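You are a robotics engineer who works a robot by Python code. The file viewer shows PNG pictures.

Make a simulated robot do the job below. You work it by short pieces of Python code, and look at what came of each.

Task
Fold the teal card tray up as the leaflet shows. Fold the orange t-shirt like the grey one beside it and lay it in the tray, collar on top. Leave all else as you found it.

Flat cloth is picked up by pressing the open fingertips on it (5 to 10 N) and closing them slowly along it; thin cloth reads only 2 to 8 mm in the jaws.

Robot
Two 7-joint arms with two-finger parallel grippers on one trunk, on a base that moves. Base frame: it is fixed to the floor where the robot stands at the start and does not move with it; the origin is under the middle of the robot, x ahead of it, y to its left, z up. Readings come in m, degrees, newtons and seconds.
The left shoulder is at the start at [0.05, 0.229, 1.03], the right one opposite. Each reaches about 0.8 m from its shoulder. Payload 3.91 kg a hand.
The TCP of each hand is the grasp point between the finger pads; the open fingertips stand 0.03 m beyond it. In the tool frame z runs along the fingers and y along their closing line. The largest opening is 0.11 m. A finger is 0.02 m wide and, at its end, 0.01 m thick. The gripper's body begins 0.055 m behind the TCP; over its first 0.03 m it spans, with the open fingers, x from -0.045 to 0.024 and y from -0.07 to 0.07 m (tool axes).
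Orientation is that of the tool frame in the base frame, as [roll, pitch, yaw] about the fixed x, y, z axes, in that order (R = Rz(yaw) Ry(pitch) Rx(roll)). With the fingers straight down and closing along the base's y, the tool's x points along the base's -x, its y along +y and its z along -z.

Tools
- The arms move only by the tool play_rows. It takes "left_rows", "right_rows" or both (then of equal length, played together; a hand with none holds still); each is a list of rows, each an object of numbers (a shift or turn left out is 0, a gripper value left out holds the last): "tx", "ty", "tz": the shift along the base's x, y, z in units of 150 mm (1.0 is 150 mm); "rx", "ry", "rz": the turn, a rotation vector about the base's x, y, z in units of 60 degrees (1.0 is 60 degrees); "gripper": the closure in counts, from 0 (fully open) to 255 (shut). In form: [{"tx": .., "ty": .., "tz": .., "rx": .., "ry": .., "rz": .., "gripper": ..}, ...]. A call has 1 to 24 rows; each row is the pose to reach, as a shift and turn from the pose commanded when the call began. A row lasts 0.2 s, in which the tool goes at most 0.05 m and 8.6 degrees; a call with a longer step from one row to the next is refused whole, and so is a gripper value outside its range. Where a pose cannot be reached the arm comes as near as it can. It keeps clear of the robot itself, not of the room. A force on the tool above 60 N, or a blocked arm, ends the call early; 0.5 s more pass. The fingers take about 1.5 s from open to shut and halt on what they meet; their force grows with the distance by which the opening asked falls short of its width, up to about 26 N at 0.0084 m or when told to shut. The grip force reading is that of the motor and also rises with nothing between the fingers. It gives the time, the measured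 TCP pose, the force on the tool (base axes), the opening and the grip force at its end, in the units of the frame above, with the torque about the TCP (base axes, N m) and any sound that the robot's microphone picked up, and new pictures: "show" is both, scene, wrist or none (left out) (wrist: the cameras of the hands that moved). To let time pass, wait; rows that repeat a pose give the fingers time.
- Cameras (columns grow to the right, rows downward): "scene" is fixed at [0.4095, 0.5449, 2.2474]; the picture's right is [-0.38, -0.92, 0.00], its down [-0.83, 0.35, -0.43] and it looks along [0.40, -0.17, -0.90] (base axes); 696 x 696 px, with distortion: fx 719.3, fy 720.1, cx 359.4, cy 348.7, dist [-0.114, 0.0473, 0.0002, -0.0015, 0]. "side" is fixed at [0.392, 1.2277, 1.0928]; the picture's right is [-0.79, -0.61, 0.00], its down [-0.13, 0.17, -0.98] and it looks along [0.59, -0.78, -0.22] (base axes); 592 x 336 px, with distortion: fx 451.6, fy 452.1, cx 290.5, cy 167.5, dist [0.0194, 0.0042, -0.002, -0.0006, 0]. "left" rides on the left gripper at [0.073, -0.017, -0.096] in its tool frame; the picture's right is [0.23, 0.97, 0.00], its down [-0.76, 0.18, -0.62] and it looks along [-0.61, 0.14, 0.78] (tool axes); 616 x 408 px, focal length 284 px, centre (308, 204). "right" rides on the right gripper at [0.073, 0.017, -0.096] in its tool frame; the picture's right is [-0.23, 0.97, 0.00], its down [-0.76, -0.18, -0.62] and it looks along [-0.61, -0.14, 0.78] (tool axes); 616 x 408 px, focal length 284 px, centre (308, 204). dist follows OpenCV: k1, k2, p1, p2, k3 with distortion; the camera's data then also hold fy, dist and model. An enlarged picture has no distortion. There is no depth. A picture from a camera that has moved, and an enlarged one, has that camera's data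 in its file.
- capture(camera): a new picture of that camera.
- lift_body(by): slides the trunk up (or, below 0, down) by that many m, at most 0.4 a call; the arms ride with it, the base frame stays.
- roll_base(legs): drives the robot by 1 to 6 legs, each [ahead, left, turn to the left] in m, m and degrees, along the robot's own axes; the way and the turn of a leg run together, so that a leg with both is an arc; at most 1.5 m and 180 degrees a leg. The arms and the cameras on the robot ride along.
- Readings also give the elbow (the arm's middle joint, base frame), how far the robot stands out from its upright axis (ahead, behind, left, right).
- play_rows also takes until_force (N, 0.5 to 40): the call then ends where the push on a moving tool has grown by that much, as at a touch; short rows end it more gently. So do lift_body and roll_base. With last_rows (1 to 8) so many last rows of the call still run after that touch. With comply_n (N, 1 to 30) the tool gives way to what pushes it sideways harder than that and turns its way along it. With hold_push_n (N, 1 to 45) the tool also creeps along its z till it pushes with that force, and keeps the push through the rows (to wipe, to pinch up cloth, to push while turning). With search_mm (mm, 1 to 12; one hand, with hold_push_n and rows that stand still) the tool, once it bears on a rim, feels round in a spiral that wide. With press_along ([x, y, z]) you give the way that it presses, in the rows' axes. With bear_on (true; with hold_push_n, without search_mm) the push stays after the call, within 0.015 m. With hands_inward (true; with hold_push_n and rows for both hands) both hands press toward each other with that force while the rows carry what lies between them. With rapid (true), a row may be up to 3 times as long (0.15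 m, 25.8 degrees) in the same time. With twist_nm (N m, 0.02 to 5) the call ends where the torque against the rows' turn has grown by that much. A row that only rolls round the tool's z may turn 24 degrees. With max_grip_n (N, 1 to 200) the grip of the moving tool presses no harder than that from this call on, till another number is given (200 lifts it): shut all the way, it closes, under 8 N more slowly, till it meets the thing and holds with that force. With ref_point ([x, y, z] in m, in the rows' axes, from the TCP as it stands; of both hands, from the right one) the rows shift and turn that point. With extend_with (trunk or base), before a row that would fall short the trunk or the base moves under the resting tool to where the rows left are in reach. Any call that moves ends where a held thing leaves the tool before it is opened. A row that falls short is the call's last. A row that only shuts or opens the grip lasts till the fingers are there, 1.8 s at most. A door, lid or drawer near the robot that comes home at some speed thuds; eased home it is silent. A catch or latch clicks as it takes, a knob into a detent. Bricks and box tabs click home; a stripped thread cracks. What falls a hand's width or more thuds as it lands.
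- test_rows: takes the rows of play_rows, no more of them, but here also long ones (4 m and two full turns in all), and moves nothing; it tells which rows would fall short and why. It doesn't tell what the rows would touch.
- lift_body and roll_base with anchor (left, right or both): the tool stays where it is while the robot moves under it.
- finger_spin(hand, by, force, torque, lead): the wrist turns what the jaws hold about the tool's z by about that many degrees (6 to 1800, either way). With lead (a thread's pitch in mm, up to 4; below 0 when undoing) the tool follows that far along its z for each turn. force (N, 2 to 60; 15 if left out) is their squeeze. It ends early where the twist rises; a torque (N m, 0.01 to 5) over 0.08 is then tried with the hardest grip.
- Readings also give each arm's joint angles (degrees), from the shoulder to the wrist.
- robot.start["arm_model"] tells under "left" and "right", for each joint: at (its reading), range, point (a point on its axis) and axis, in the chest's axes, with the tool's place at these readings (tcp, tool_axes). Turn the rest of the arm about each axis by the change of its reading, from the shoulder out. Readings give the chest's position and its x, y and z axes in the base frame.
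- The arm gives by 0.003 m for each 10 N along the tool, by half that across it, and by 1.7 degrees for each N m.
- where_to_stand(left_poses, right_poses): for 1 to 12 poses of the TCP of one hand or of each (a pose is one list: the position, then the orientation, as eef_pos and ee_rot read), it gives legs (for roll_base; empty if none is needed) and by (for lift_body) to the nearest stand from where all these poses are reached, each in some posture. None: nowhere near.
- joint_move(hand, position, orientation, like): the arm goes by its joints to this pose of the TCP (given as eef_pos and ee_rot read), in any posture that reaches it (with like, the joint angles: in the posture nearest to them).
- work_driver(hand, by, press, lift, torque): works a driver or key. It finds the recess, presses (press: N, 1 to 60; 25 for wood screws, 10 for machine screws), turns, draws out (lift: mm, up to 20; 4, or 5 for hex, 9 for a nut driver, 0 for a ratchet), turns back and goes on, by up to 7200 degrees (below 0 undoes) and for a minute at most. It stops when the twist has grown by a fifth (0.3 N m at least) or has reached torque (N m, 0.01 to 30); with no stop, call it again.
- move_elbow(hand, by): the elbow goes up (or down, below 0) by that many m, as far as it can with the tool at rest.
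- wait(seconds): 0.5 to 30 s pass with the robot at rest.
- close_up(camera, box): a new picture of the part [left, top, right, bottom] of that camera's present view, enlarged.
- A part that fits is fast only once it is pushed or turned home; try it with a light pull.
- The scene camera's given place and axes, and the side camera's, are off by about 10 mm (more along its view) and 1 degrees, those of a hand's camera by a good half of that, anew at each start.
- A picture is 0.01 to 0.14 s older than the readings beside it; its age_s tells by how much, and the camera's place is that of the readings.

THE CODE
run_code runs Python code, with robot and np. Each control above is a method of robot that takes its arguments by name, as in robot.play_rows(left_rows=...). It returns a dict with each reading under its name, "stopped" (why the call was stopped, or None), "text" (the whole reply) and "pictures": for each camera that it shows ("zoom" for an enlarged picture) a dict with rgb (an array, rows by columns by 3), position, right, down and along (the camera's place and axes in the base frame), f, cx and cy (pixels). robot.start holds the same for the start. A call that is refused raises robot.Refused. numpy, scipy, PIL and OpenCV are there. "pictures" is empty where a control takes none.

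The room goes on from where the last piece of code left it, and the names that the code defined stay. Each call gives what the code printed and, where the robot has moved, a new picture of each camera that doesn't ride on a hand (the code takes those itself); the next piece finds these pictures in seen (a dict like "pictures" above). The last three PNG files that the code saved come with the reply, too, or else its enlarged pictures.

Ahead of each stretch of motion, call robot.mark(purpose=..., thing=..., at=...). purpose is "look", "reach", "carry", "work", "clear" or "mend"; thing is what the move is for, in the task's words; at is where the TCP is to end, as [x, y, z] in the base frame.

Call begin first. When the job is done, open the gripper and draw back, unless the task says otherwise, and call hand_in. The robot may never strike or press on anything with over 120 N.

Request:
begin()

```text
The code runs in /workdir/runs/start0.
time: 0.0
left_eef_pos: [0.4595, 0.1153, 0.9436]
left_ee_rot: [-180.0, -0.1, -180.0]
left_force: [0.3, 0.3, 0.5]
left_wrist_torque: [-0.01, -0.01, 0.02]
left_grip_width: 0.1098
left_gripper_force: 0.1
left_joint angles: [83.4, 27.4, -62.2, 95.9, 86.3, -115.2, 66.4]
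left_elbow: [0.3318, 0.356, 1.0074]
right_eef_pos: [0.3737, -0.1847, 0.9298]
right_ee_rot: [180.0, -0.1, -180.0]
right_force: [-0.1, 0.8, -0.9]
right_wrist_torque: [-0.01, -0.02, -0.01]
right_grip_width: 0.11
right_gripper_force: 0.0
right_joint angles: [77.5, 45.6, -56.9, 120.3, -85.4, 115.2, -106.8]
right_elbow: [0.2782, -0.4396, 0.9896]
trunk travel left (down, up): [-0.25, 0.253]
robot x, y, heading: [-0.0016, -0.0017, 0.1]
stands out: [0.505, 0.295, 0.426, 0.509]
chest position: [0.0001, -0.0008, 1.0291]
chest axes: [[1.0, 0.0, 0.0], [0.0, 1.0, 0.0], [0.0, 0.0, 1.0]]
at 0 s; pictures: scene, side
```

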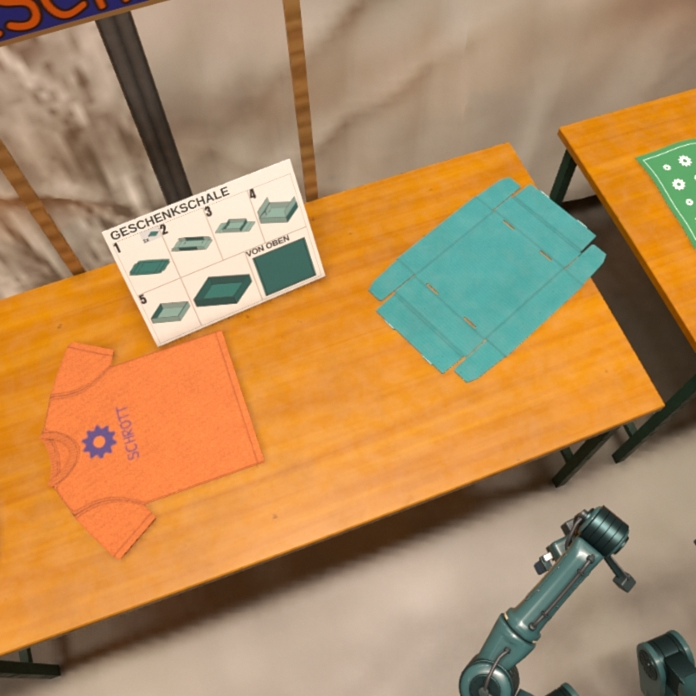

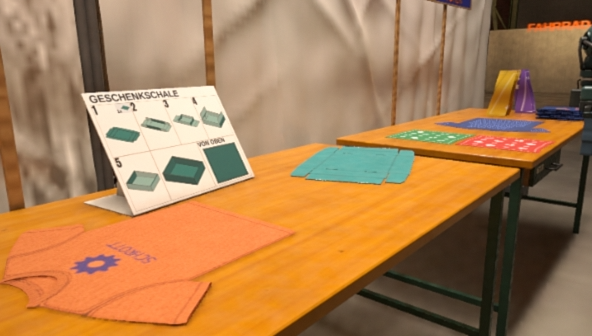

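```python
import json
print({k:(v if k not in('pictures','arm_model') else None) for k,v in robot.start.items()})
print(robot.start['arm_model'])
for k,p in robot.start['pictures'].items(): print(k,{a:b for a,b in p.items() if a!='rgb'})
from PIL import Image
def save(p,name): Image.fromarray(p['rgb']).save(name)
r=robot.close_up(camera='scene',box=[95,140,335,380]); save(r['pictures']['zoom'],'a.png'); print({a:b for a,b in r['pictures']['zoom'].items() if a!='rgb'}, r['pictures']['zoom']['rgb'].shape)
r=robot.close_up(camera='side',box=[70,80,270,230]); save(r['pictures']['zoom'],'b.png')
r=robot.close_up(camera='scene',box=[355,150,625,420]); save(r['pictures']['zoom'],'c.png')
```

```text
{'stopped': None, 'text': 'time: 0.0\nleft_eef_pos: [0.4595, 0.1153, 0.9436]\nleft_ee_rot: [-180.0, -0.1, -180.0]\nleft_force: [0.3, 0.3, 0.5]\nleft_wrist_torque: [-0.01, -0.01, 0.02]\nleft_grip_width: 0.1098\nleft_gripper_force: 0.1\nleft_joint angles: [83.4, 27.4, -62.2, 95.9, 86.3, -115.2, 66.4]\nleft_elbow: [0.3318, 0.356, 1.0074]\nright_eef_pos: [0.3737, -0.1847, 0.9298]\nright_ee_rot: [180.0, -0.1, -180.0]\nright_force: [-0.1, 0.8, -0.9]\nright_wrist_torque: [-0.01, -0.02, -0.01]\nright_grip_width: 0.11\nright_gripper_force: 0.0\nright_joint angles: [77.5, 45.6, -56.9, 120.3, -85.4, 115.2, -106.8]\nright_elbow: [0.2782, -0.4396, 0.9896]\ntrunk travel left (down, up): [-0.25, 0.253]\nrobot x, y, heading: [-0.0016, -0.0017, 0.1]\nstands out: [0.505, 0.295, 0.426, 0.509]\nchest position: [0.0001, -0.0008, 1.0291]\nchest axes: [[1.0, 0.0, 0.0], [0.0, 1.0, 0.0], [0.0, 0.0, 1.0]]', 'time': 0.0, 'left_eef_pos': [0.4595, 0.1153, 0.9436], 'left_ee_rot': [-180.0, -0.1, -180.0], 'left_force': [0.3, 0.3, 0.5], 'left_wrist_torque': [-0.01, -0.01, 0.02], 'left_grip_width': 0.1098, 'left_gripper_force':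 0.1, 'left_joint angles': [83.4, 27.4, -62.2, 95.9, 86.3, -115.2, 66.4], 'left_elbow': [0.3318, 0.356, 1.0074], 'right_eef_pos': [0.3737, -0.1847, 0.9298], 'right_ee_rot': [180.0, -0.1, -180.0], 'right_force': [-0.1, 0.8, -0.9], 'right_wrist_torque': [-0.01, -0.02, -0.01], 'right_grip_width': 0.11, 'right_gripper_force': 0.0, 'right_joint angles': [77.5, 45.6, -56.9, 120.3, -85.4, 115.2, -106.8], 'right_elbow': [0.2782, -0.4396, 0.9896], 'trunk travel left (down, up)': [-0.25, 0.253], 'robot x, y, heading': [-0.0016, -0.0017, 0.1], 'stands out': [0.505, 0.295, 0.426, 0.509], 'chest position': [0.0001, -0.0008, 1.0291], 'chest axes': [[1.0, 0.0, 0.0], [0.0, 1.0, 0.0], [0.0, 0.0, 1.0]], 'pictures': None, 'arm_model': None}
{'left': {'at': [83.37, 27.38, -62.18, 95.93, 86.33, -115.17, 66.37], 'range': [[-66.0, 170.0], [-23.0, 147.0], [-147.0, 147.0], [2.0, 144.0], [-164.0, 164.0], [-115.0, 115.0], [-172.0, 172.0]], 'point': [[0.05, 0.1646, 0.0], [0.05, 0.229, 0.0], [0.132, 0.2718, -0.0095], [0.3326, 0.3559, -0.0234], [0.386, 0.2839, 0.0162], [0.4604, 0.1148, 0.1029], [0.4603, 0.1148, 0.0479]], 'axis': [[0.0, -1.0, 0.0], [0.1154, 0.0, 0.9933], [-0.882, -0.46, 0.1025], [0.1111, -0.4143, -0.9033], [-0.3643, 0.8287, -0.4249], [-0.9156, -0.4021, 0.0009], [0.001, 0.0, 1.0]], 'slides': [False, False, False, False, False, False, False], 'tcp': [0.4602, 0.1148, -0.0871], 'tool_axes': [[-1.0, -0.0013, 0.001], [-0.0013, 1.0, 0.0], [-0.001, 0.0, -1.0]]}, 'right': {'at': [77.49, 45.59, -56.87, 120.35, -85.35, 115.16, -106.77], 'range': [[-66.0, 170.0], [-23.0, 147.0], [-147.0, 147.0], [2.0, 144.0], [-164.0, 164.0], [-115.0, 115.0], [-172.0, 172.0]], 'point': [[0.05, -0.1646, 0.0], [0.05, -0.229, 0.0], [0.1135, -0.2954, -0.0141], [0.2758, -0.4387, -0.0389], [0.3198, -0.362, 0.0034], [0.373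, -0.1852, 0.0901], [0.373, -0.1852, 0.0351]], 'axis': [[0.0, -1.0, 0.0], [-0.2166, 0.0, -0.9763], [0.6831, -0.7144, -0.1516], [-0.1998, -0.3825, 0.9021], [0.261, 0.8666, 0.4252], [-0.9575, 0.2884, 0.0001], [0.0, 0.0001, -1.0]], 'slides': [False, False, False, False, False, False, False], 'tcp': [0.373, -0.1851, -0.0999], 'tool_axes': [[-1.0, -0.0002, 0.0], [-0.0002, 1.0, 0.0001], [0.0, 0.0001, -1.0]]}}
scene {'position': array([0.4095, 0.5449, 2.2474]), 'right': array([-0.3833, -0.9236,  0.    ]), 'down': array([-0.8328,  0.3456, -0.4325]), 'along': array([ 0.3994, -0.1658, -0.9016]), 'f': 719.3, 'cx': 359.4, 'cy': 348.7, 'fy': 720.1, 'dist': array([-0.114 ,  0.0473,  0.0002, -0.0015,  0.    ]), 'model': 'radial', 'age_s': 0.04}
right {'position': array([ 0.3008, -0.1682,  1.0265]), 'right': array([2.271e-01, 9.739e-01, 2.000e-04]), 'down': array([ 0.7623, -0.1779,  0.6224]), 'along': array([ 0.6061, -0.1412, -0.7827]), 'f': 284.4, 'cx': 308.0, 'cy': 204.0, 'age_s': 0.047}
left {'position': array([0.3877, 0.0972, 1.0396]), 'right': array([-0.2313,  0.9728, -0.0012]), 'down': array([0.7613, 0.1817, 0.6224]), 'along': array([ 0.6057,  0.1431, -0.7827]), 'f': 284.4, 'cx': 308.0, 'cy': 204.0, 'age_s': 0.028}
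side {'position': array([0.392 , 1.2277, 1.0928]), 'right': array([-0.7948, -0.6068,  0.    ]), 'down': array([-0.1327,  0.1739, -0.9758]), 'along': array([ 0.5921, -0.7756, -0.2188]), 'f': 451.6, 'cx': 290.5, 'cy': 167.5, 'fy': 452.1, 'dist': array([ 0.0194,  0.0042, -0.002 , -0.0006,  0.    ]), 'model': 'radial', 'age_s': 0.096}
{'position': array([0.4095, 0.5449, 2.2474]), 'right': array([-0.3833, -0.9236,  0.    ]), 'down': array([-0.8328,  0.3456, -0.4325]), 'along': array([ 0.3994, -0.1658, -0.9016]), 'f': 2036.3, 'cx': 765.0, 'cy': 605.0, 'age_s': 0.04} (696, 696, 3)
at 0 s; pictures: a.png, b.png, c.png
```

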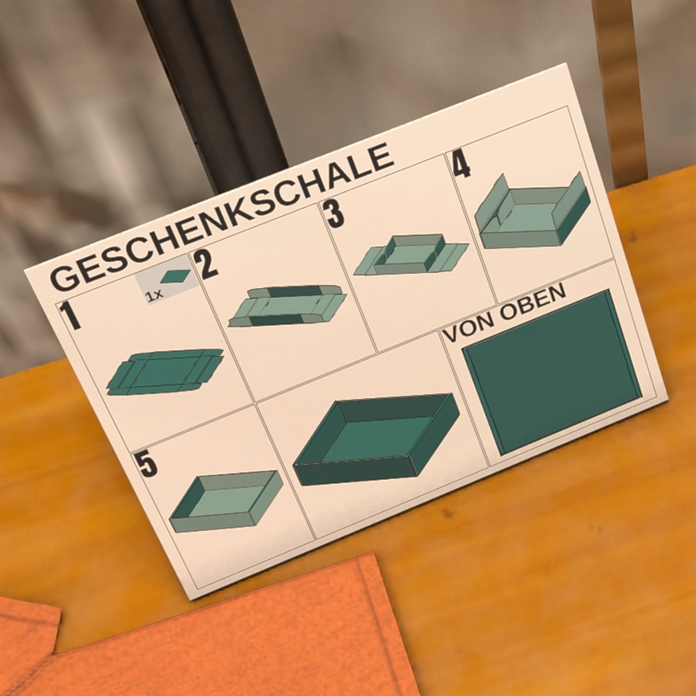

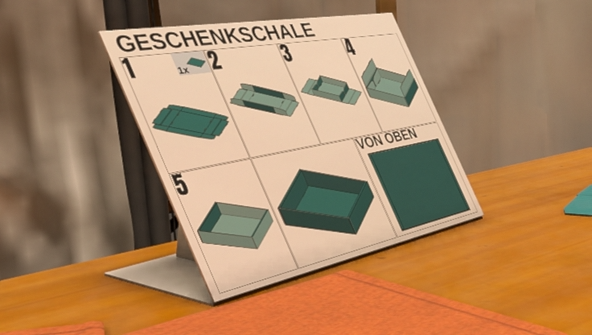

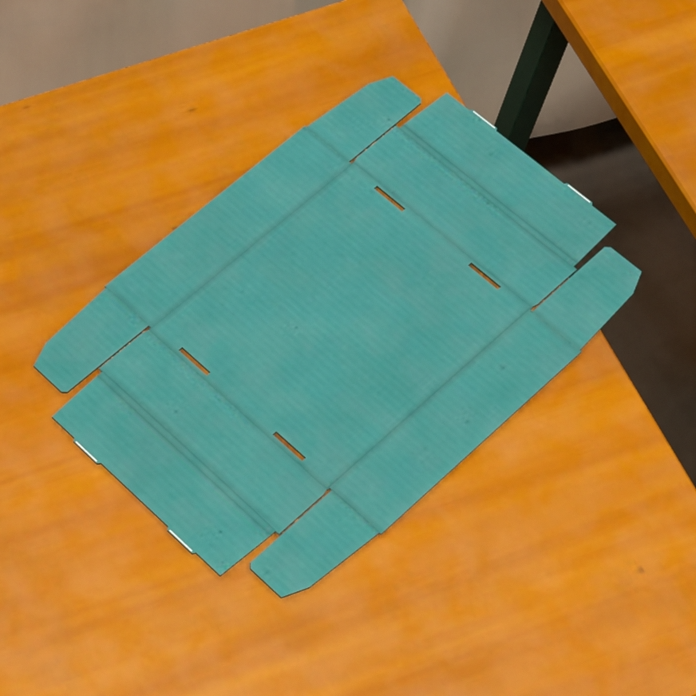

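```python
r=robot.close_up(camera='scene',box=[120,200,230,310]); save(r['pictures']['zoom'],'a.png')
r=robot.close_up(camera='scene',box=[205,165,315,275]); save(r['pictures']['zoom'],'b.png')
L=robot.capture(camera='left')['pictures']['left'];R=robot.capture(camera='right')['pictures']['right']
Image.fromarray(np.vstack([L['rgb'],R['rgb']])).save('c.png')
```

```text
at 0 s; pictures: a.png, b.png, c.png
```

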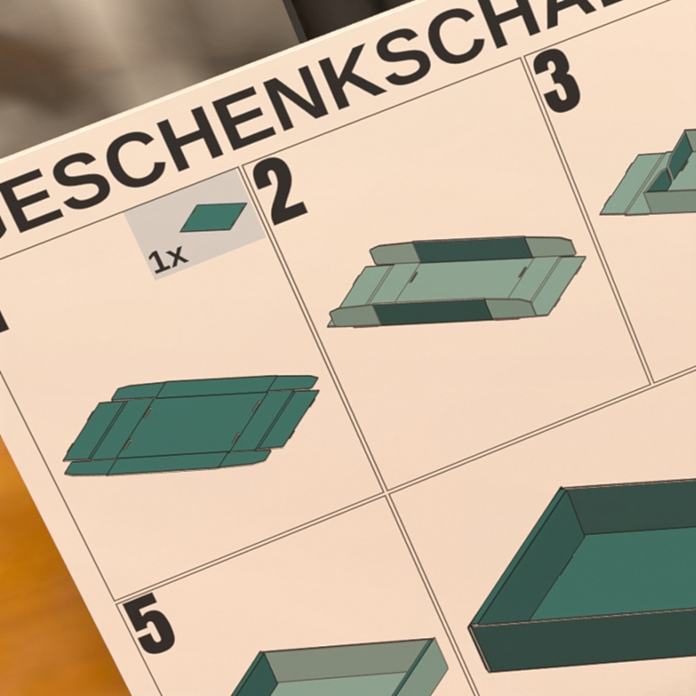

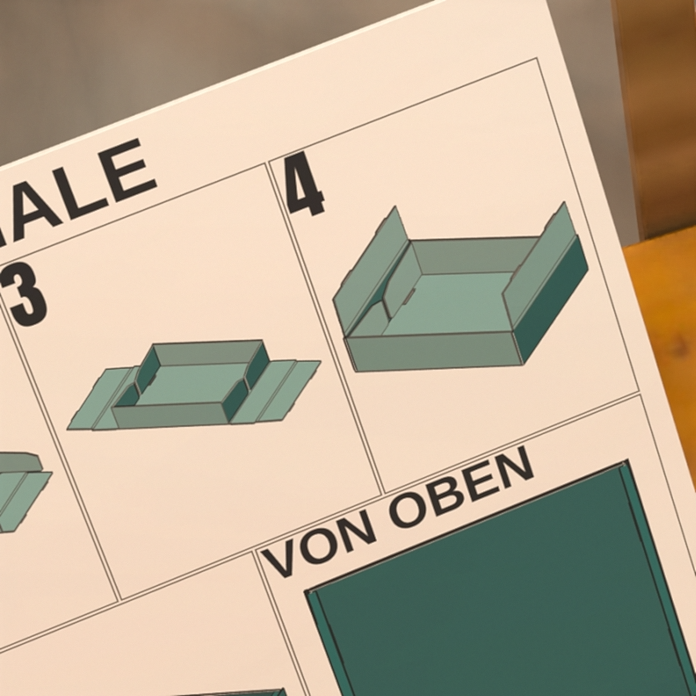

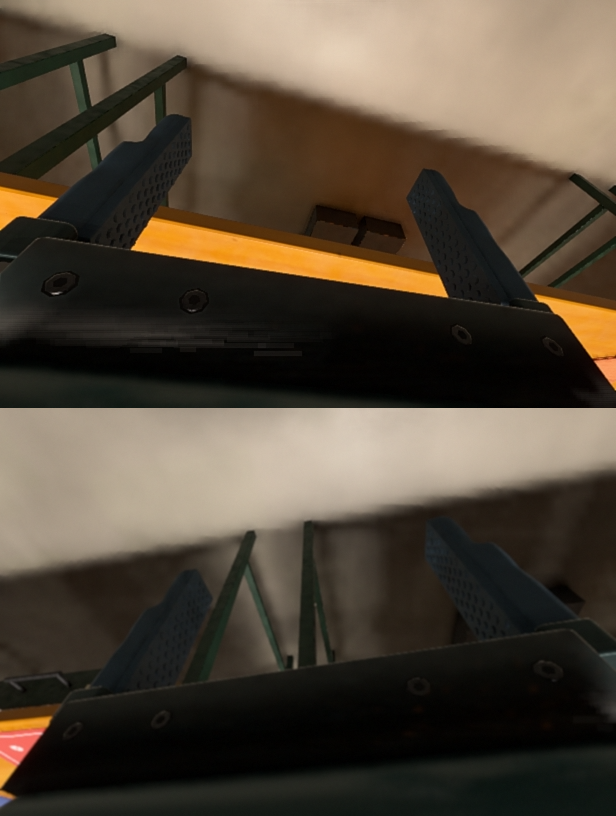

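```python
import cv2
def ray(p,uv):
    uv=np.array(uv,float).reshape(-1,2)
    fy=p.get('fy',p['f'])
    if 'dist' in p and p['dist'] is not None:
        K=np.array([[p['f'],0,p['cx']],[0,fy,p['cy']],[0,0,1]])
        n=cv2.undistortPoints(uv.reshape(-1,1,2),K,np.array(p['dist'],float)).reshape(-1,2)
    else: n=np.c_[(uv[:,0]-p['cx'])/p['f'],(uv[:,1]-p['cy'])/fy]
    d=n[:,:1]*np.array(p['right'])+n[:,1:]*np.array(p['down'])+np.array(p['along'])
    return d/np.linalg.norm(d,axis=1,keepdims=True)
def onz(p,uv,z):
    d=ray(p,uv);o=np.array(p['position']);t=(z-o[2])/d[:,2]
    return o+d*t[:,None]
def proj(p,X):
    X=np.array(X,float).reshape(-1,3)-np.array(p['position'])
    c=np.c_[X@np.array(p['right']),X@np.array(p['down']),X@np.array(p['along'])]
    fy=p.get('fy',p['f'])
    K=np.array([[p['f'],0,p['cx']],[0,fy,p['cy']],[0,0,1]])
    D=np.array(p['dist'],float) if 'dist' in p else np.zeros(5)
    return cv2.projectPoints(c,np.zeros(3),np.zeros(3),K,D)[0].reshape(-1,2)
def tri(p1,u1,p2,u2):
    d1=ray(p1,u1)[0];d2=ray(p2,u2)[0];o1=np.array(p1['position']);o2=np.array(p2['position'])
    t=np.linalg.lstsq(np.c_[d1,-d2],o2-o1,rcond=None)[0]
    a=o1+t[0]*d1;b=o2+t[1]*d2
    return (a+b)/2,np.linalg.norm(a-b)
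np.set_printoptions(precision=4,suppress=True,linewidth=150)
S=robot.start['pictures']['scene'];D=robot.start['pictures']['side']
for n,a,b in [('tab corner near',(664,406),(520,169)),('hem near',(263,462),(295,233)),('leaf BL',(158,346),(134,215)),('leaf BR',(325,275),(254,177)),('sleeve',(121,558),(187,323)),('sleeve2',(156,515),(211,282))]:
    print(n,tri(S,a,D,b))
zt=robot.close_up(camera='side',box=[280,125,430,205])['pictures']['zoom'];save(zt,'a.png')
zs=robot.close_up(camera='scene',box=[0,300,290,590])['pictures']['zoom'];save(zs,'b.png')
zd=robot.close_up(camera='side',box=[0,170,300,336])['pictures']['zoom'];save(zd,'c.png')
```

```text
tab corner near (array([ 0.6642, -0.2984,  0.7792]), np.float64(0.009952825922634129))
hem near (array([0.8913, 0.5634, 0.7766]), np.float64(0.005385104880713754))
leaf BL (array([1.2372, 0.6924, 0.7787]), np.float64(0.013786029280999288))
leaf BR (array([1.2652, 0.272 , 0.7775]), np.float64(0.014583332985612325))
sleeve (array([0.8104, 0.8987, 0.7765]), np.float64(0.004443446413753847))
sleeve2 (array([0.8672, 0.8062, 0.7783]), np.float64(0.006163677299434869))
at 0 s; pictures: a.png, b.png, c.png
```

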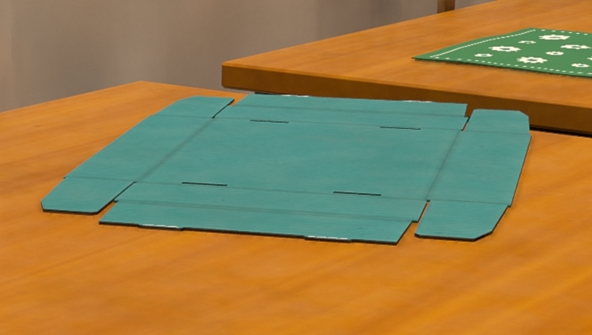

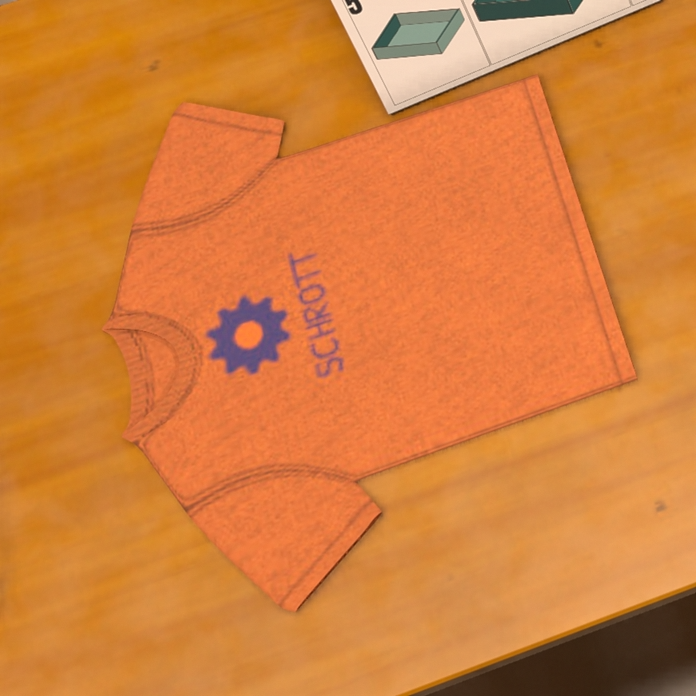

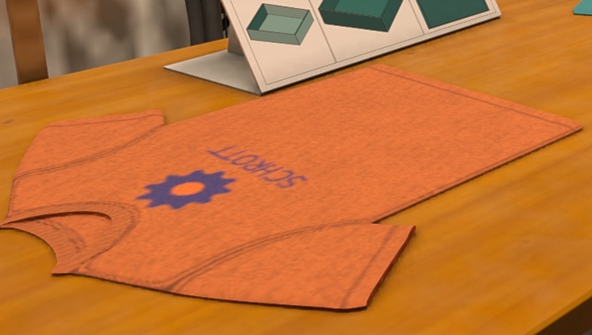

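```python
ZT=0.776
def ortho(p,x0,x1,y0,y1,z,res=0.001,grid=0.05):
    # image: up = +x, left = +y
    xs=np.arange(x1,x0,-res);ys=np.arange(y1,y0,-res)
    X,Y=np.meshgrid(xs,ys,indexing='ij')
    P=np.c_[X.ravel(),Y.ravel(),np.full(X.size,z)]
    Q=P-np.array(p['position'])
    c=np.c_[Q@np.array(p['right']),Q@np.array(p['down']),Q@np.array(p['along'])]
    x=c[:,0]/c[:,2];y=c[:,1]/c[:,2]
    if 'dist' in p:
        k1,k2,p1,p2,k3=p['dist'];r2=x*x+y*y;rad=1+k1*r2+k2*r2*r2+k3*r2**3
        x,y=x*rad+2*p1*x*y+p2*(r2+2*x*x),y*rad+p1*(r2+2*y*y)+2*p2*x*y
    u=x*p['f']+p['cx'];v=y*p.get('fy',p['f'])+p['cy']
    u[c[:,2]<=0]=-10
    im=cv2.remap(p['rgb'],u.reshape(X.shape).astype(np.float32),v.reshape(X.shape).astype(np.float32),cv2.INTER_LINEAR)
    im=np.ascontiguousarray(im)
    if grid:
        ov=im.copy()
        for gx in np.arange(np.ceil(x0/grid)*grid,x1,grid):
            r=int(round((x1-gx)/res));cv2.line(ov,(0,r),(im.shape[1],r),(255,255,255),1);cv2.putText(im,'%.2f'%gx,(2,r-2),0,0.4,(0,0,0),1);cv2.putText(ov,'%.2f'%gx,(2,r-2),0,0.4,(0,0,0),1)
        for gy in np.arange(np.ceil(y0/grid)*grid,y1,grid):
            r=int(round((y1-gy)/res));cv2.line(ov,(r,0),(r,im.shape[0]),(255,255,255),1);cv2.putText(im,'%.2f'%gy,(r+2,12),0,0.4,(0,0,0),1);cv2.putText(ov,'%.2f'%gy,(r+2,12),0,0.4,(0,0,0),1)
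        im=cv2.addWeighted(ov,0.3,im,0.7,0)
    return im
Image.fromarray(ortho(S,0.4,1.6,-0.6,1.4,ZT,0.002,0.1)).save('a.png')
zb=robot.close_up(camera='scene',box=[355,150,625,420])['pictures']['zoom']
Image.fromarray(ortho(zb,0.75,1.4,-0.42,0.28,ZT+0.003,0.0007)).save('b.png')
Image.fromarray(ortho(zs,0.75,1.4,0.45,1.15,ZT+0.003,0.0007)).save('c.png')
pts={'b1':(149,327),'b2':(353,161),'b3':(533,308),'b4':(330,489),'wall1a':(106,287),'wall1b':(305,127),'wall2a':(381,533),'wall2b':(580,352),'earA':(35,367),'earA2':(64,392),'e1':(53,417),'e2':(220,575),'e3':(447,94),'e4':(615,225),'sp1':(100,370),'sp2':(276,534),'s1':(181,349),'s2':(208,373),'s3':(275,434),'s4':(304,458),'s5':(376,188),'s6':(403,208),'s7':(471,265),'s8':(499,286),'tab1':(75,442),'tab2':(97,463),'tab3':(168,532),'tab4':(191,553)}
W={k:onz(zb,v,ZT+0.003)[0] for k,v in pts.items()}
for k in W: print(k,W[k])
c=(W['b1']+W['b2']+W['b3']+W['b4'])/4;u=(W['b2']+W['b3']-W['b1']-W['b4']);u/=np.linalg.norm(u);v=np.cross([0,0,1],u)
print(c,u,np.degrees(np.arctan2(u[1],u[0])))
for k in W: print(k,np.round([(W[k]-c)@u,(W[k]-c)@v],4))
```

```text
b1 [1.1899 0.0794 0.779 ]
b2 [ 1.2875 -0.1875  0.779 ]
b3 [ 1.0689 -0.2672  0.779 ]
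b4 [ 0.971  -0.0013  0.779 ]
wall1a [1.2464 0.0989 0.779 ]
wall1b [ 1.3432 -0.1621  0.779 ]
wall2a [ 0.9141 -0.0235  0.779 ]
wall2b [ 1.0095 -0.2839  0.779 ]
earA [1.191  0.1961 0.779 ]
earA2 [1.156  0.1816 0.779 ]
e1 [1.1355 0.2015 0.779 ]
e2 [0.9323 0.1273 0.779 ]
e3 [ 1.3251 -0.3135  0.779 ]
e4 [ 1.1214 -0.3884  0.779 ]
sp1 [1.1647 0.1412 0.779 ]
sp2 [0.9493 0.0638 0.779 ]
s1 [1.1564 0.0615 0.779 ]
s2 [1.123  0.0492 0.779 ]
s3 [1.0409 0.0198 0.779 ]
s4 [1.0084 0.0063 0.779 ]
s5 [ 1.2498 -0.1935  0.779 ]
s6 [ 1.2184 -0.2069  0.779 ]
s7 [ 1.1344 -0.2362  0.779 ]
s8 [ 1.1031 -0.2494  0.779 ]
tab1 [1.1038 0.1931 0.779 ]
tab2 [1.0762 0.1831 0.779 ]
tab3 [0.9881 0.1523 0.779 ]
tab4 [0.9615 0.142  0.779 ]
[ 1.1293 -0.0941  0.779 ] [ 0.3446 -0.9388  0.    ] -69.84282079361759
b1 [-0.142   0.1167]
b2 [0.1421 0.1163]
b3 [ 0.1417 -0.1163]
b4 [-0.1417 -0.1167]
wall1a [-0.1409  0.1765]
wall1b [0.1375 0.1774]
wall2a [-0.1405 -0.1777]
wall2b [ 0.1368 -0.1779]
earA [-0.2512  0.158 ]
earA2 [-0.2497  0.12  ]
e1 [-0.2754  0.1077]
e2 [-0.2758 -0.1087]
e3 [0.2734 0.1082]
e4 [ 0.2735 -0.1088]
sp1 [-0.2087  0.1143]
sp2 [-0.2103 -0.1146]
s1 [-0.1368  0.079 ]
s2 [-0.1367  0.0435]
s3 [-0.1375 -0.0438]
s4 [-0.136  -0.0789]
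s5 [0.1347 0.0788]
s6 [0.1365 0.0448]
s7 [ 0.1352 -0.0442]
s8 [ 0.1367 -0.0781]
tab1 [-0.2784  0.075 ]
tab2 [-0.2786  0.0457]
tab3 [-0.28   -0.0476]
tab4 [-0.2795 -0.0762]
at 0 s; pictures: a.png, b.png, c.png
```

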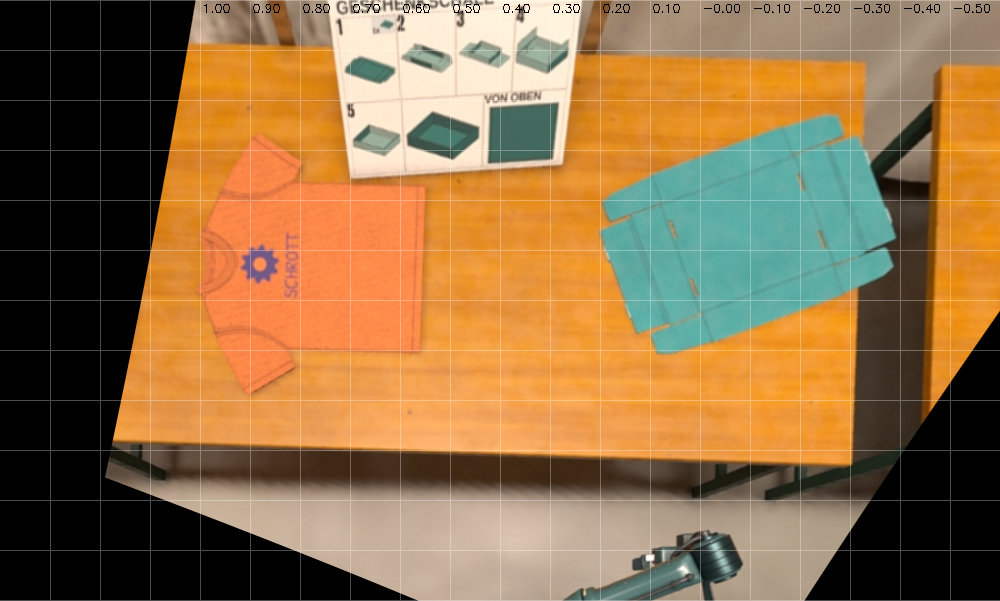

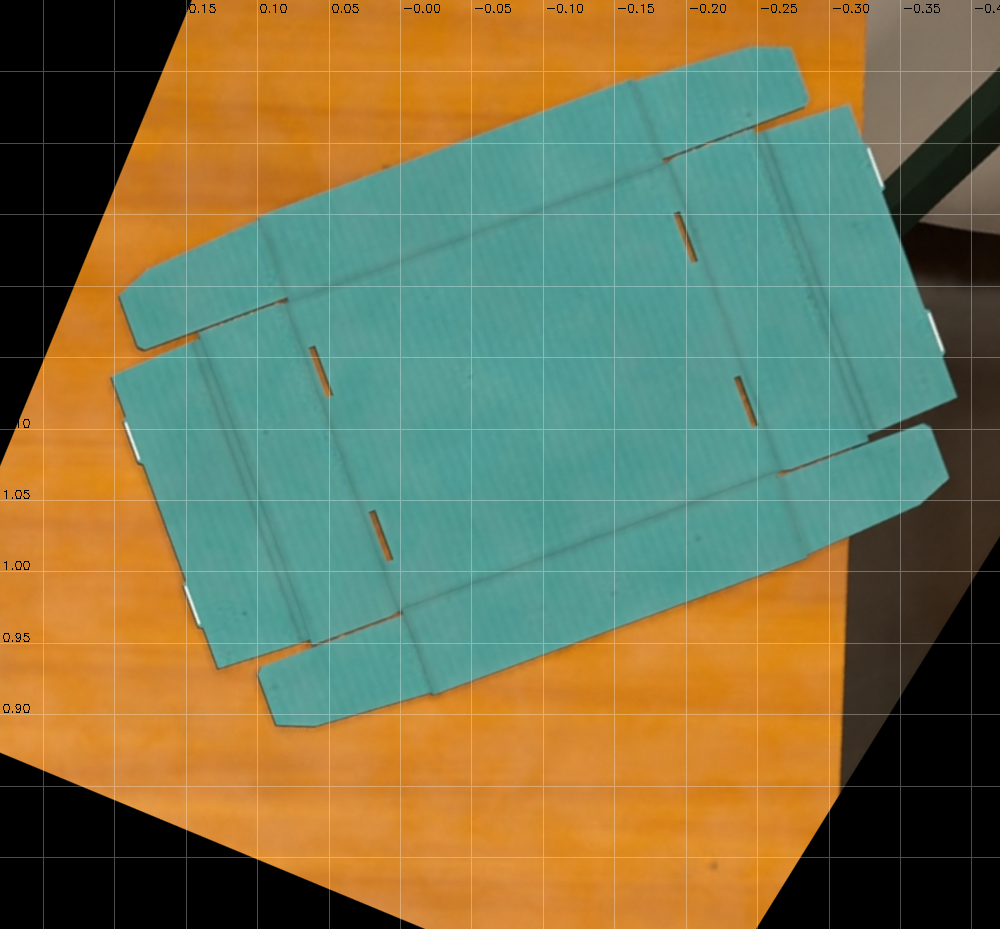

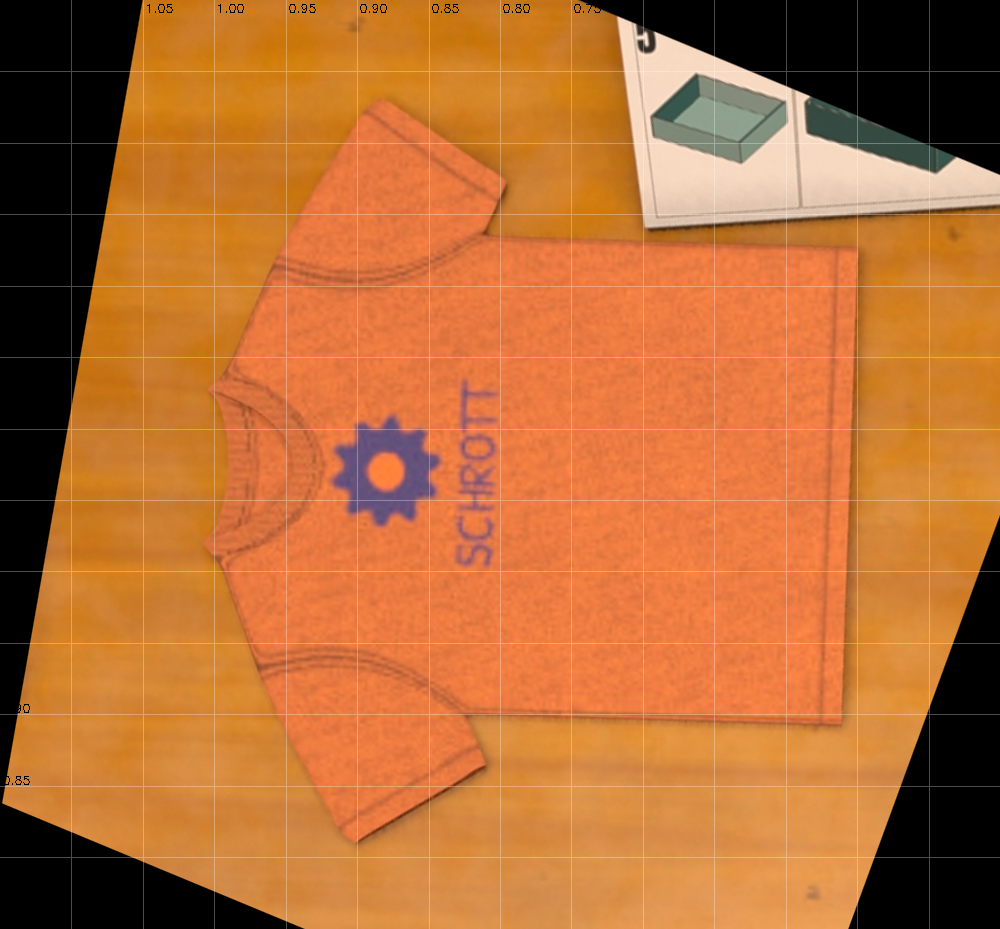

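```python
def gam(im,g=0.55): return (255*(im/255.)**g).astype(np.uint8)
z1=robot.close_up(camera='left',box=[60,90,240,270])['pictures']['zoom']
z2=robot.close_up(camera='left',box=[380,150,560,330])['pictures']['zoom']
print(z1['rgb'].shape)
Image.fromarray(gam(np.hstack([z1['rgb'],z2['rgb']]))).save('a.png')
z3=robot.close_up(camera='side',box=[285,150,385,200])['pictures']['zoom']
z4=robot.close_up(camera='side',box=[340,160,592,336])['pictures']['zoom']
print(z3['rgb'].shape,z4['rgb'].shape)
Image.fromarray(np.vstack([z3['rgb'],gam(z4['rgb'])])).save('b.png')
z5=robot.close_up(camera='scene',box=[440,440,696,696])['pictures']['zoom'];Image.fromarray(gam(z5['rgb'],0.7)).save('c.png')
print('leg foot',onz(S,[(558,484),(618,460),(58,672)],0))
print('table edge',onz(S,[(664,406),(0,645),(330,533),(510,143)],ZT))
```

```text
(408, 616, 3)
(335, 592, 3) (335, 592, 3)
leg foot [[ 0.7145 -0.2741  0.    ]
 [ 0.706  -0.4975  0.    ]
 [ 0.7716  1.3528  0.    ]]
table edge [[ 0.6697 -0.2997  0.776 ]
 [ 0.7367  1.171   0.776 ]
 [ 0.7006  0.4886  0.776 ]
 [ 1.4698 -0.3317  0.776 ]]
at 0 s; pictures: a.png, b.png, c.png
```

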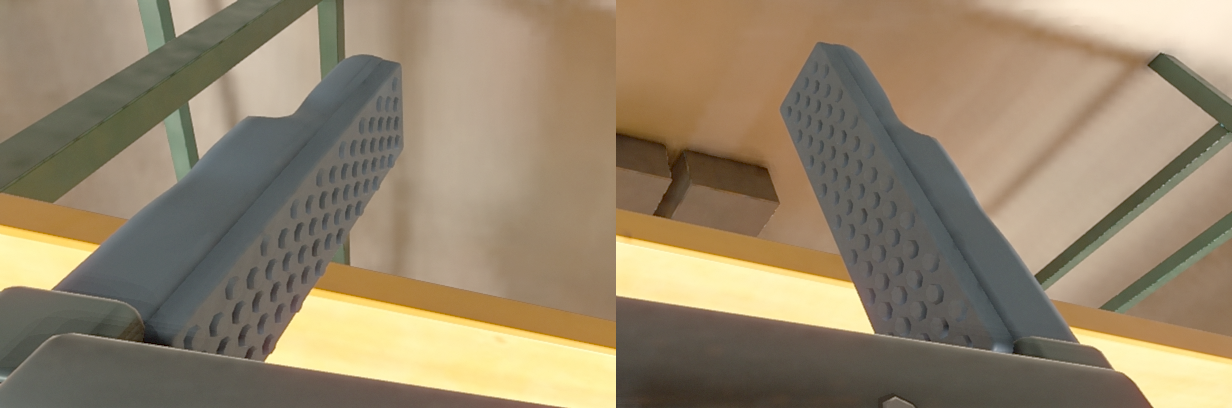

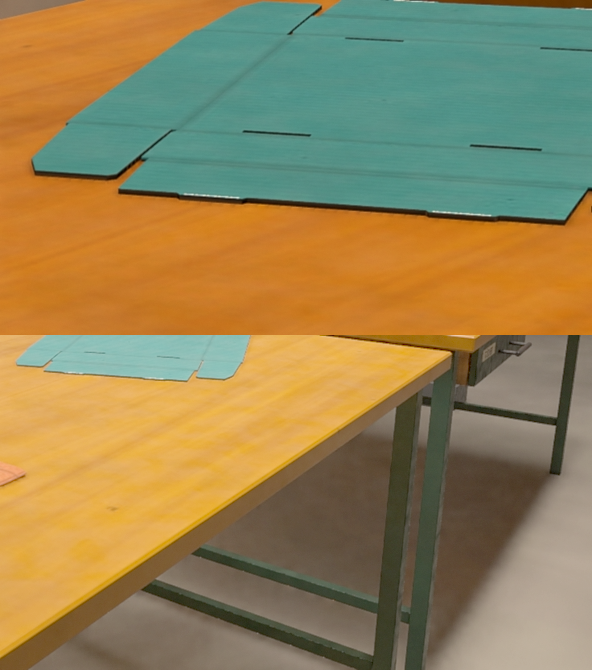

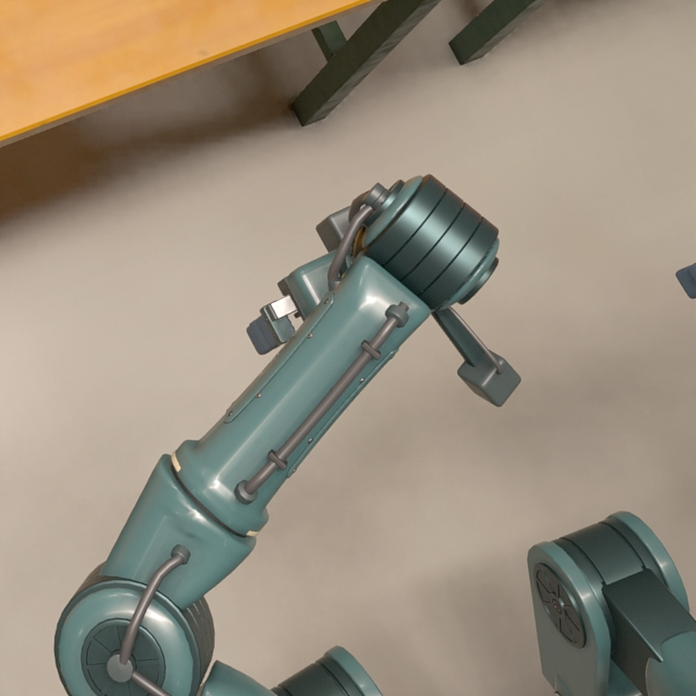

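```python
from scipy.spatial.transform import Rotation as Rot, Slerp
from scipy.optimize import least_squares
AM=robot.start['arm_model']
def rv(a,deg): return Rot.from_rotvec(np.array(a,float)/np.linalg.norm(a)*np.radians(deg)).as_matrix()
def rod(a,t):
    a=np.array(a,float);a=a/np.linalg.norm(a);K=np.array([[0,-a[2],a[1]],[a[2],0,-a[0]],[-a[1],a[0],0]])
    return np.eye(3)+np.sin(t)*K+(1-np.cos(t))*K@K
def fk(h,q):
    m=AM[h];R=np.eye(3);t=np.zeros(3);pts=[]
    for i in range(7):
        p=np.array(m['point'][i]);pts.append(R@p+t)
        Ri=rod(m['axis'][i],np.radians(q[i]-m['at'][i]))
        t=R@(p-Ri@p)+t;R=R@Ri
    return R@np.array(m['tcp'])+t,R@np.array(m['tool_axes']).T,pts
R0=np.array([[-1,0,0],[0,1,0],[0,0,-1.]])
def ori(yaw=0,fwd=0,side=0):
    # yaw about z; fwd: fingers lean so the tips lead toward tool -x; side: tips lead toward tool +y
    return rv([0,0,1],yaw)@rv([0,1,0],-fwd)@rv([1,0,0],side)@R0
def ik(h,P,R,chest,q0=None,n=1):
    lo,hi=np.array(AM[h]['range']).T;best=None
    rng=np.random.default_rng(0)
    for k in range(n):
        s=np.clip(np.array(q0 if q0 is not None else AM[h]['at'])+(rng.normal(size=7)*35 if k else 0),lo+1,hi-1)
        def f(q):
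            p,r,_=fk(h,q)
            return np.r_[(p+chest-P)*100,Rot.from_matrix(r@R.T).as_rotvec()*20,0.1*((q-(lo+hi)/2)/((hi-lo)/2))**3]
        o=least_squares(f,s,bounds=(lo,hi),max_nfev=60)
        if best is None or o.cost<best.cost: best=o
    p,r,pts=fk(h,best.x)
    return best.x,np.linalg.norm(p+chest-P),np.degrees(np.linalg.norm(Rot.from_matrix(r@R.T).as_rotvec())),pts[3]+chest
import time
t0=time.time()
for cz in (1.03,1.13,1.2):
    ch=np.array([0.42,0.10,cz]);print('chest',cz)
    for n,h,P,R in [('drag0','right',[1.11,-0.14,0.805],ori(20,30)),('hold','right',[0.83,0.04,0.81],ori(0,0)),('near','left',[0.70,0.19,0.80],ori(-90,0,15)),('near+','left',[0.70,0.19,0.80],ori(90,0,-15)),('far','left',[0.96,0.19,0.81],ori(-90,0,-6)),('far+','left',[0.96,0.19,0.81],ori(90,0,6)),('endL','left',[0.83,0.33,0.81],ori(0,0,-6)),('endR','right',[0.83,-0.13,0.81],ori(0,0,6))]:
        q,e,a,el=ik(h,np.array(P),R,ch);print(n,np.round(q),round(e,4),round(a,1),np.round(el,2))
print(time.time()-t0)
```

```text
chest 1.03
drag0 [  88.   32. -100.   58.  -90.   50. -172.] 0.0017 0.9 [ 0.74 -0.28  1.02]
hold [  96.   26. -103.  106.  -87.   79. -101.] 0.0 0.0 [ 0.76 -0.25  1.06]
near [  98.   29. -109.  143.   68.  -82.   26.] 0.0 0.0 [0.75 0.46 1.06]
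near+ [  41.   32.  -60.  144.   46. -115.  172.] 0.0141 5.6 [0.66 0.48 0.83]
far [ 90.  18. -97.  68.  97. -88. -41.] 0.0 0.0 [0.77 0.4  1.03]
far+ [ 87.  18. -91.  68.  92. -91. 140.] 0.0 0.0 [0.77 0.41 1.01]
endL [ 80.  59. -84. 115.  88. -85.  55.] 0.0 0.0 [0.64 0.59 1.  ]
endR [  86.   59.  -91.  115.  -90.   82. -125.] 0.0 0.0 [ 0.64 -0.39  1.02]
chest 1.13
drag0 [  80.   28. -105.   51.  -90.   38. -172.] 0.0044 2.1 [ 0.75 -0.26  1.08]
hold [  81.   25. -103.  101. -102.   75. -101.] 0.0 0.0 [ 0.76 -0.24  1.08]
near [  70.   32. -108.  135.   43.  -87.   19.] 0.0 0.0 [0.72 0.48 1.03]
near+ [  10.   21.  -52.  135.   10. -114.  148.] 0.0 0.0 [0.53 0.43 0.84]
far [ 77.  15. -92.  62.  86. -83. -43.] 0.0 0.0 [0.77 0.39 1.06]
far+ [ 73.  15. -85.  62.  80. -87. 136.] 0.0 0.0 [0.76 0.39 1.04]
endL [ 65.  57. -84. 110.  76. -76.  53.] 0.0 0.0 [0.64 0.58 1.05]
endR [  68.   57.  -87.  110. -103.   74. -127.] 0.0 0.0 [ 0.64 -0.38  1.06]
chest 1.2
drag0 [  73.   23. -108.   43.  -90.   31. -172.] 0.0098 4.1 [ 0.75 -0.23  1.11]
hold [  71.   23. -103.   94. -110.   72. -103.] 0.0 0.0 [ 0.75 -0.23  1.1 ]
near [ 47.  35. -98. 126.  28. -88.   6.] 0.0 0.0 [0.66 0.49 1.02]
near+ [  -4.   18.  -45.  126.   -2. -100.  137.] 0.0 0.0 [0.46 0.41 0.9 ]
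far [ 67.  11. -87.  52.  77. -80. -48.] 0.0 0.0 [0.75 0.37 1.08]
far+ [ 66.  11. -84.  52.  74. -81. 131.] 0.0 0.0 [0.75 0.37 1.08]
endL [ 51.  52. -78. 103.  67. -72.  50.] 0.0 0.0 [0.63 0.56 1.08]
endR [  60.   53.  -89.  103. -109.   67. -128.] 0.0 0.0 [ 0.64 -0.36  1.1 ]
6.6855995655059814
at 0 s; pictures: none, as the robot has not moved
```

```python
ST={}
def upd(r):
    ST.update({k:v for k,v in r.items() if k not in('pictures',)});return r
def brief(r,hs=('left','right')):
    print('t',r['time'],'stopped:',r['stopped'])
    for h in hs:
        if h+'_eef_pos' in r: print(' ',h,r[h+'_eef_pos'],r[h+'_ee_rot'],'F',r[h+'_force'],'T',r[h+'_wrist_torque'],'w',r[h+'_grip_width'],r[h+'_gripper_force'],'q',r.get(h+'_joint angles'))
    known=('time','left_','right_','trunk travel','robot x','stands out','chest ')
    for l in r['text'].split('\n'):
        if not l.startswith(known): print('  >',l)
robot.mark(purpose='reach',thing='teal card tray',at=[0.78,-0.10,1.02])
r=upd(robot.lift_body(by=0.09));brief(r)
r=upd(robot.roll_base(legs=[[0.40,0.08,0]]));print(r['text'])
def cap(c): return robot.capture(camera=c)['pictures'][c]
L1=cap('left');R1=cap('right')
Image.fromarray(np.vstack([L1['rgb'],R1['rgb']])).save('c.png')
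```

```text
t 1.8 stopped: None
  left [0.4609, 0.114, 1.0311] [-180.0, -0.1, -180.0] F [-0.8, -0.7, -1.0] T [0.01, -0.06, 0.0] w 0.1098 0.1 q [83.5, 27.4, -62.3, 95.9, 86.4, -115.1, 66.4]
  right [0.3729, -0.1857, 1.0192] [180.0, -0.1, -180.0] F [-0.1, 0.4, 0.3] T [-0.02, -0.05, 0.01] w 0.11 0.1 q [77.7, 45.7, -57.1, 120.4, -85.2, 115.0, -106.8]
time: 4.5
left_eef_pos: [0.8588, 0.1946, 1.0327]
left_ee_rot: [-180.0, -0.1, -180.0]
left_force: [0.8, -0.1, 0.6]
left_wrist_torque: [-0.02, -0.05, -0.01]
left_grip_width: 0.1098
left_gripper_force: 0.1
left_joint angles: [83.5, 27.4, -62.3, 95.9, 86.5, -115.1, 66.4]
left_elbow: [0.7319, 0.4356, 1.0972]
right_eef_pos: [0.7709, -0.1037, 1.0202]
right_ee_rot: [180.0, -0.1, -180.0]
right_force: [0.6, -0.5, 0.0]
right_wrist_torque: [0.0, 0.01, -0.01]
right_grip_width: 0.11
right_gripper_force: 0.1
right_joint angles: [77.8, 45.7, -57.1, 120.3, -85.2, 115.0, -106.8]
right_elbow: [0.6724, -0.3575, 1.0815]
trunk travel left (down, up): [-0.339, 0.164]
robot x, y, heading: [0.3967, 0.0816, 0.1]
stands out: [0.505, 0.295, 0.426, 0.509]
chest position: [0.3984, 0.0811, 1.1196]
chest axes: [[1.0, 0.0, -0.0002], [0.0, 1.0, -0.0001], [0.0002, 0.0001, 1.0]]
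at 5 s; pictures: scene, side, c.png
```

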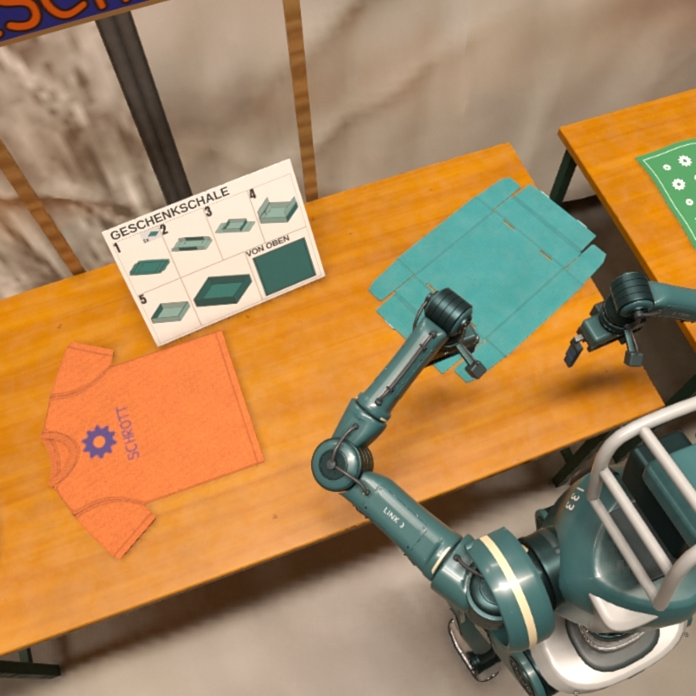

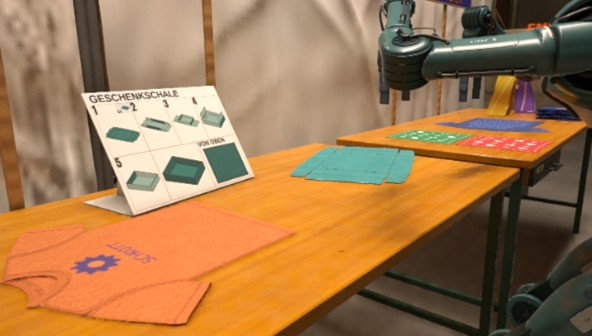

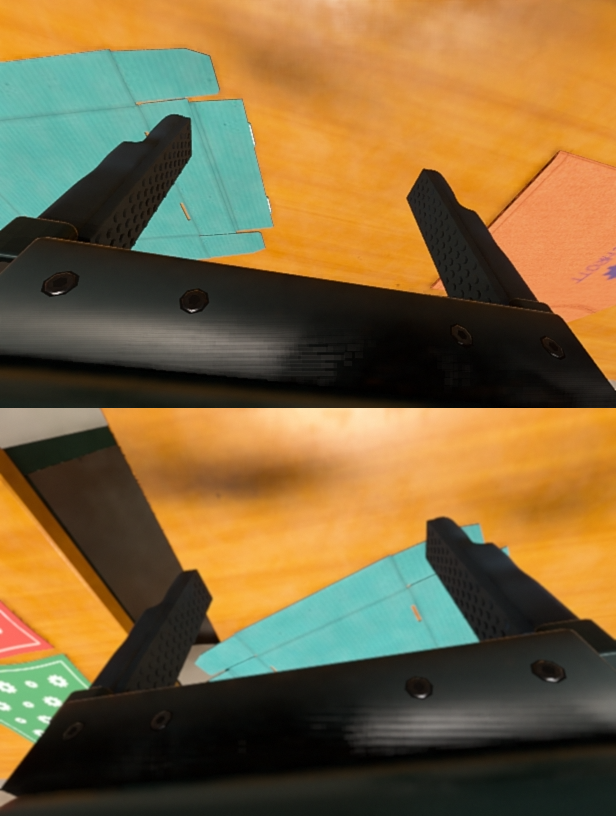

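```python
zl=robot.close_up(camera='left',box=[0,20,330,270])['pictures']['zoom'];print(zl['rgb'].shape,{a:b for a,b in zl.items() if a!='rgb'})
zr=robot.close_up(camera='right',box=[180,80,520,300])['pictures']['zoom']
a=ortho(L1,0.75,1.4,-0.42,0.68,ZT+0.003,0.001);b=ortho(R1,0.6,1.25,-0.62,0.48,ZT+0.003,0.001)
Image.fromarray(np.vstack([a,b])).save('a.png')
Image.fromarray(np.vstack([zl['rgb'],zr['rgb']])).save('b.png')
zs2=robot.close_up(camera='side',box=[360,20,540,122])['pictures']['zoom'];Image.fromarray(gam(zs2['rgb'],0.7)).resize((1184,670)).save('c.png')
```

```text
(408, 616, 3) {'position': array([0.7847, 0.1787, 1.1289]), 'right': array([-0.2292,  0.9734,  0.0013]), 'down': array([0.7619, 0.1786, 0.6225]), 'along': array([ 0.6057,  0.1437, -0.7826]), 'f': 464.1, 'cx': 502.7, 'cy': 300.3, 'age_s': 0.04}
at 5 s; pictures: a.png, b.png, c.png
```

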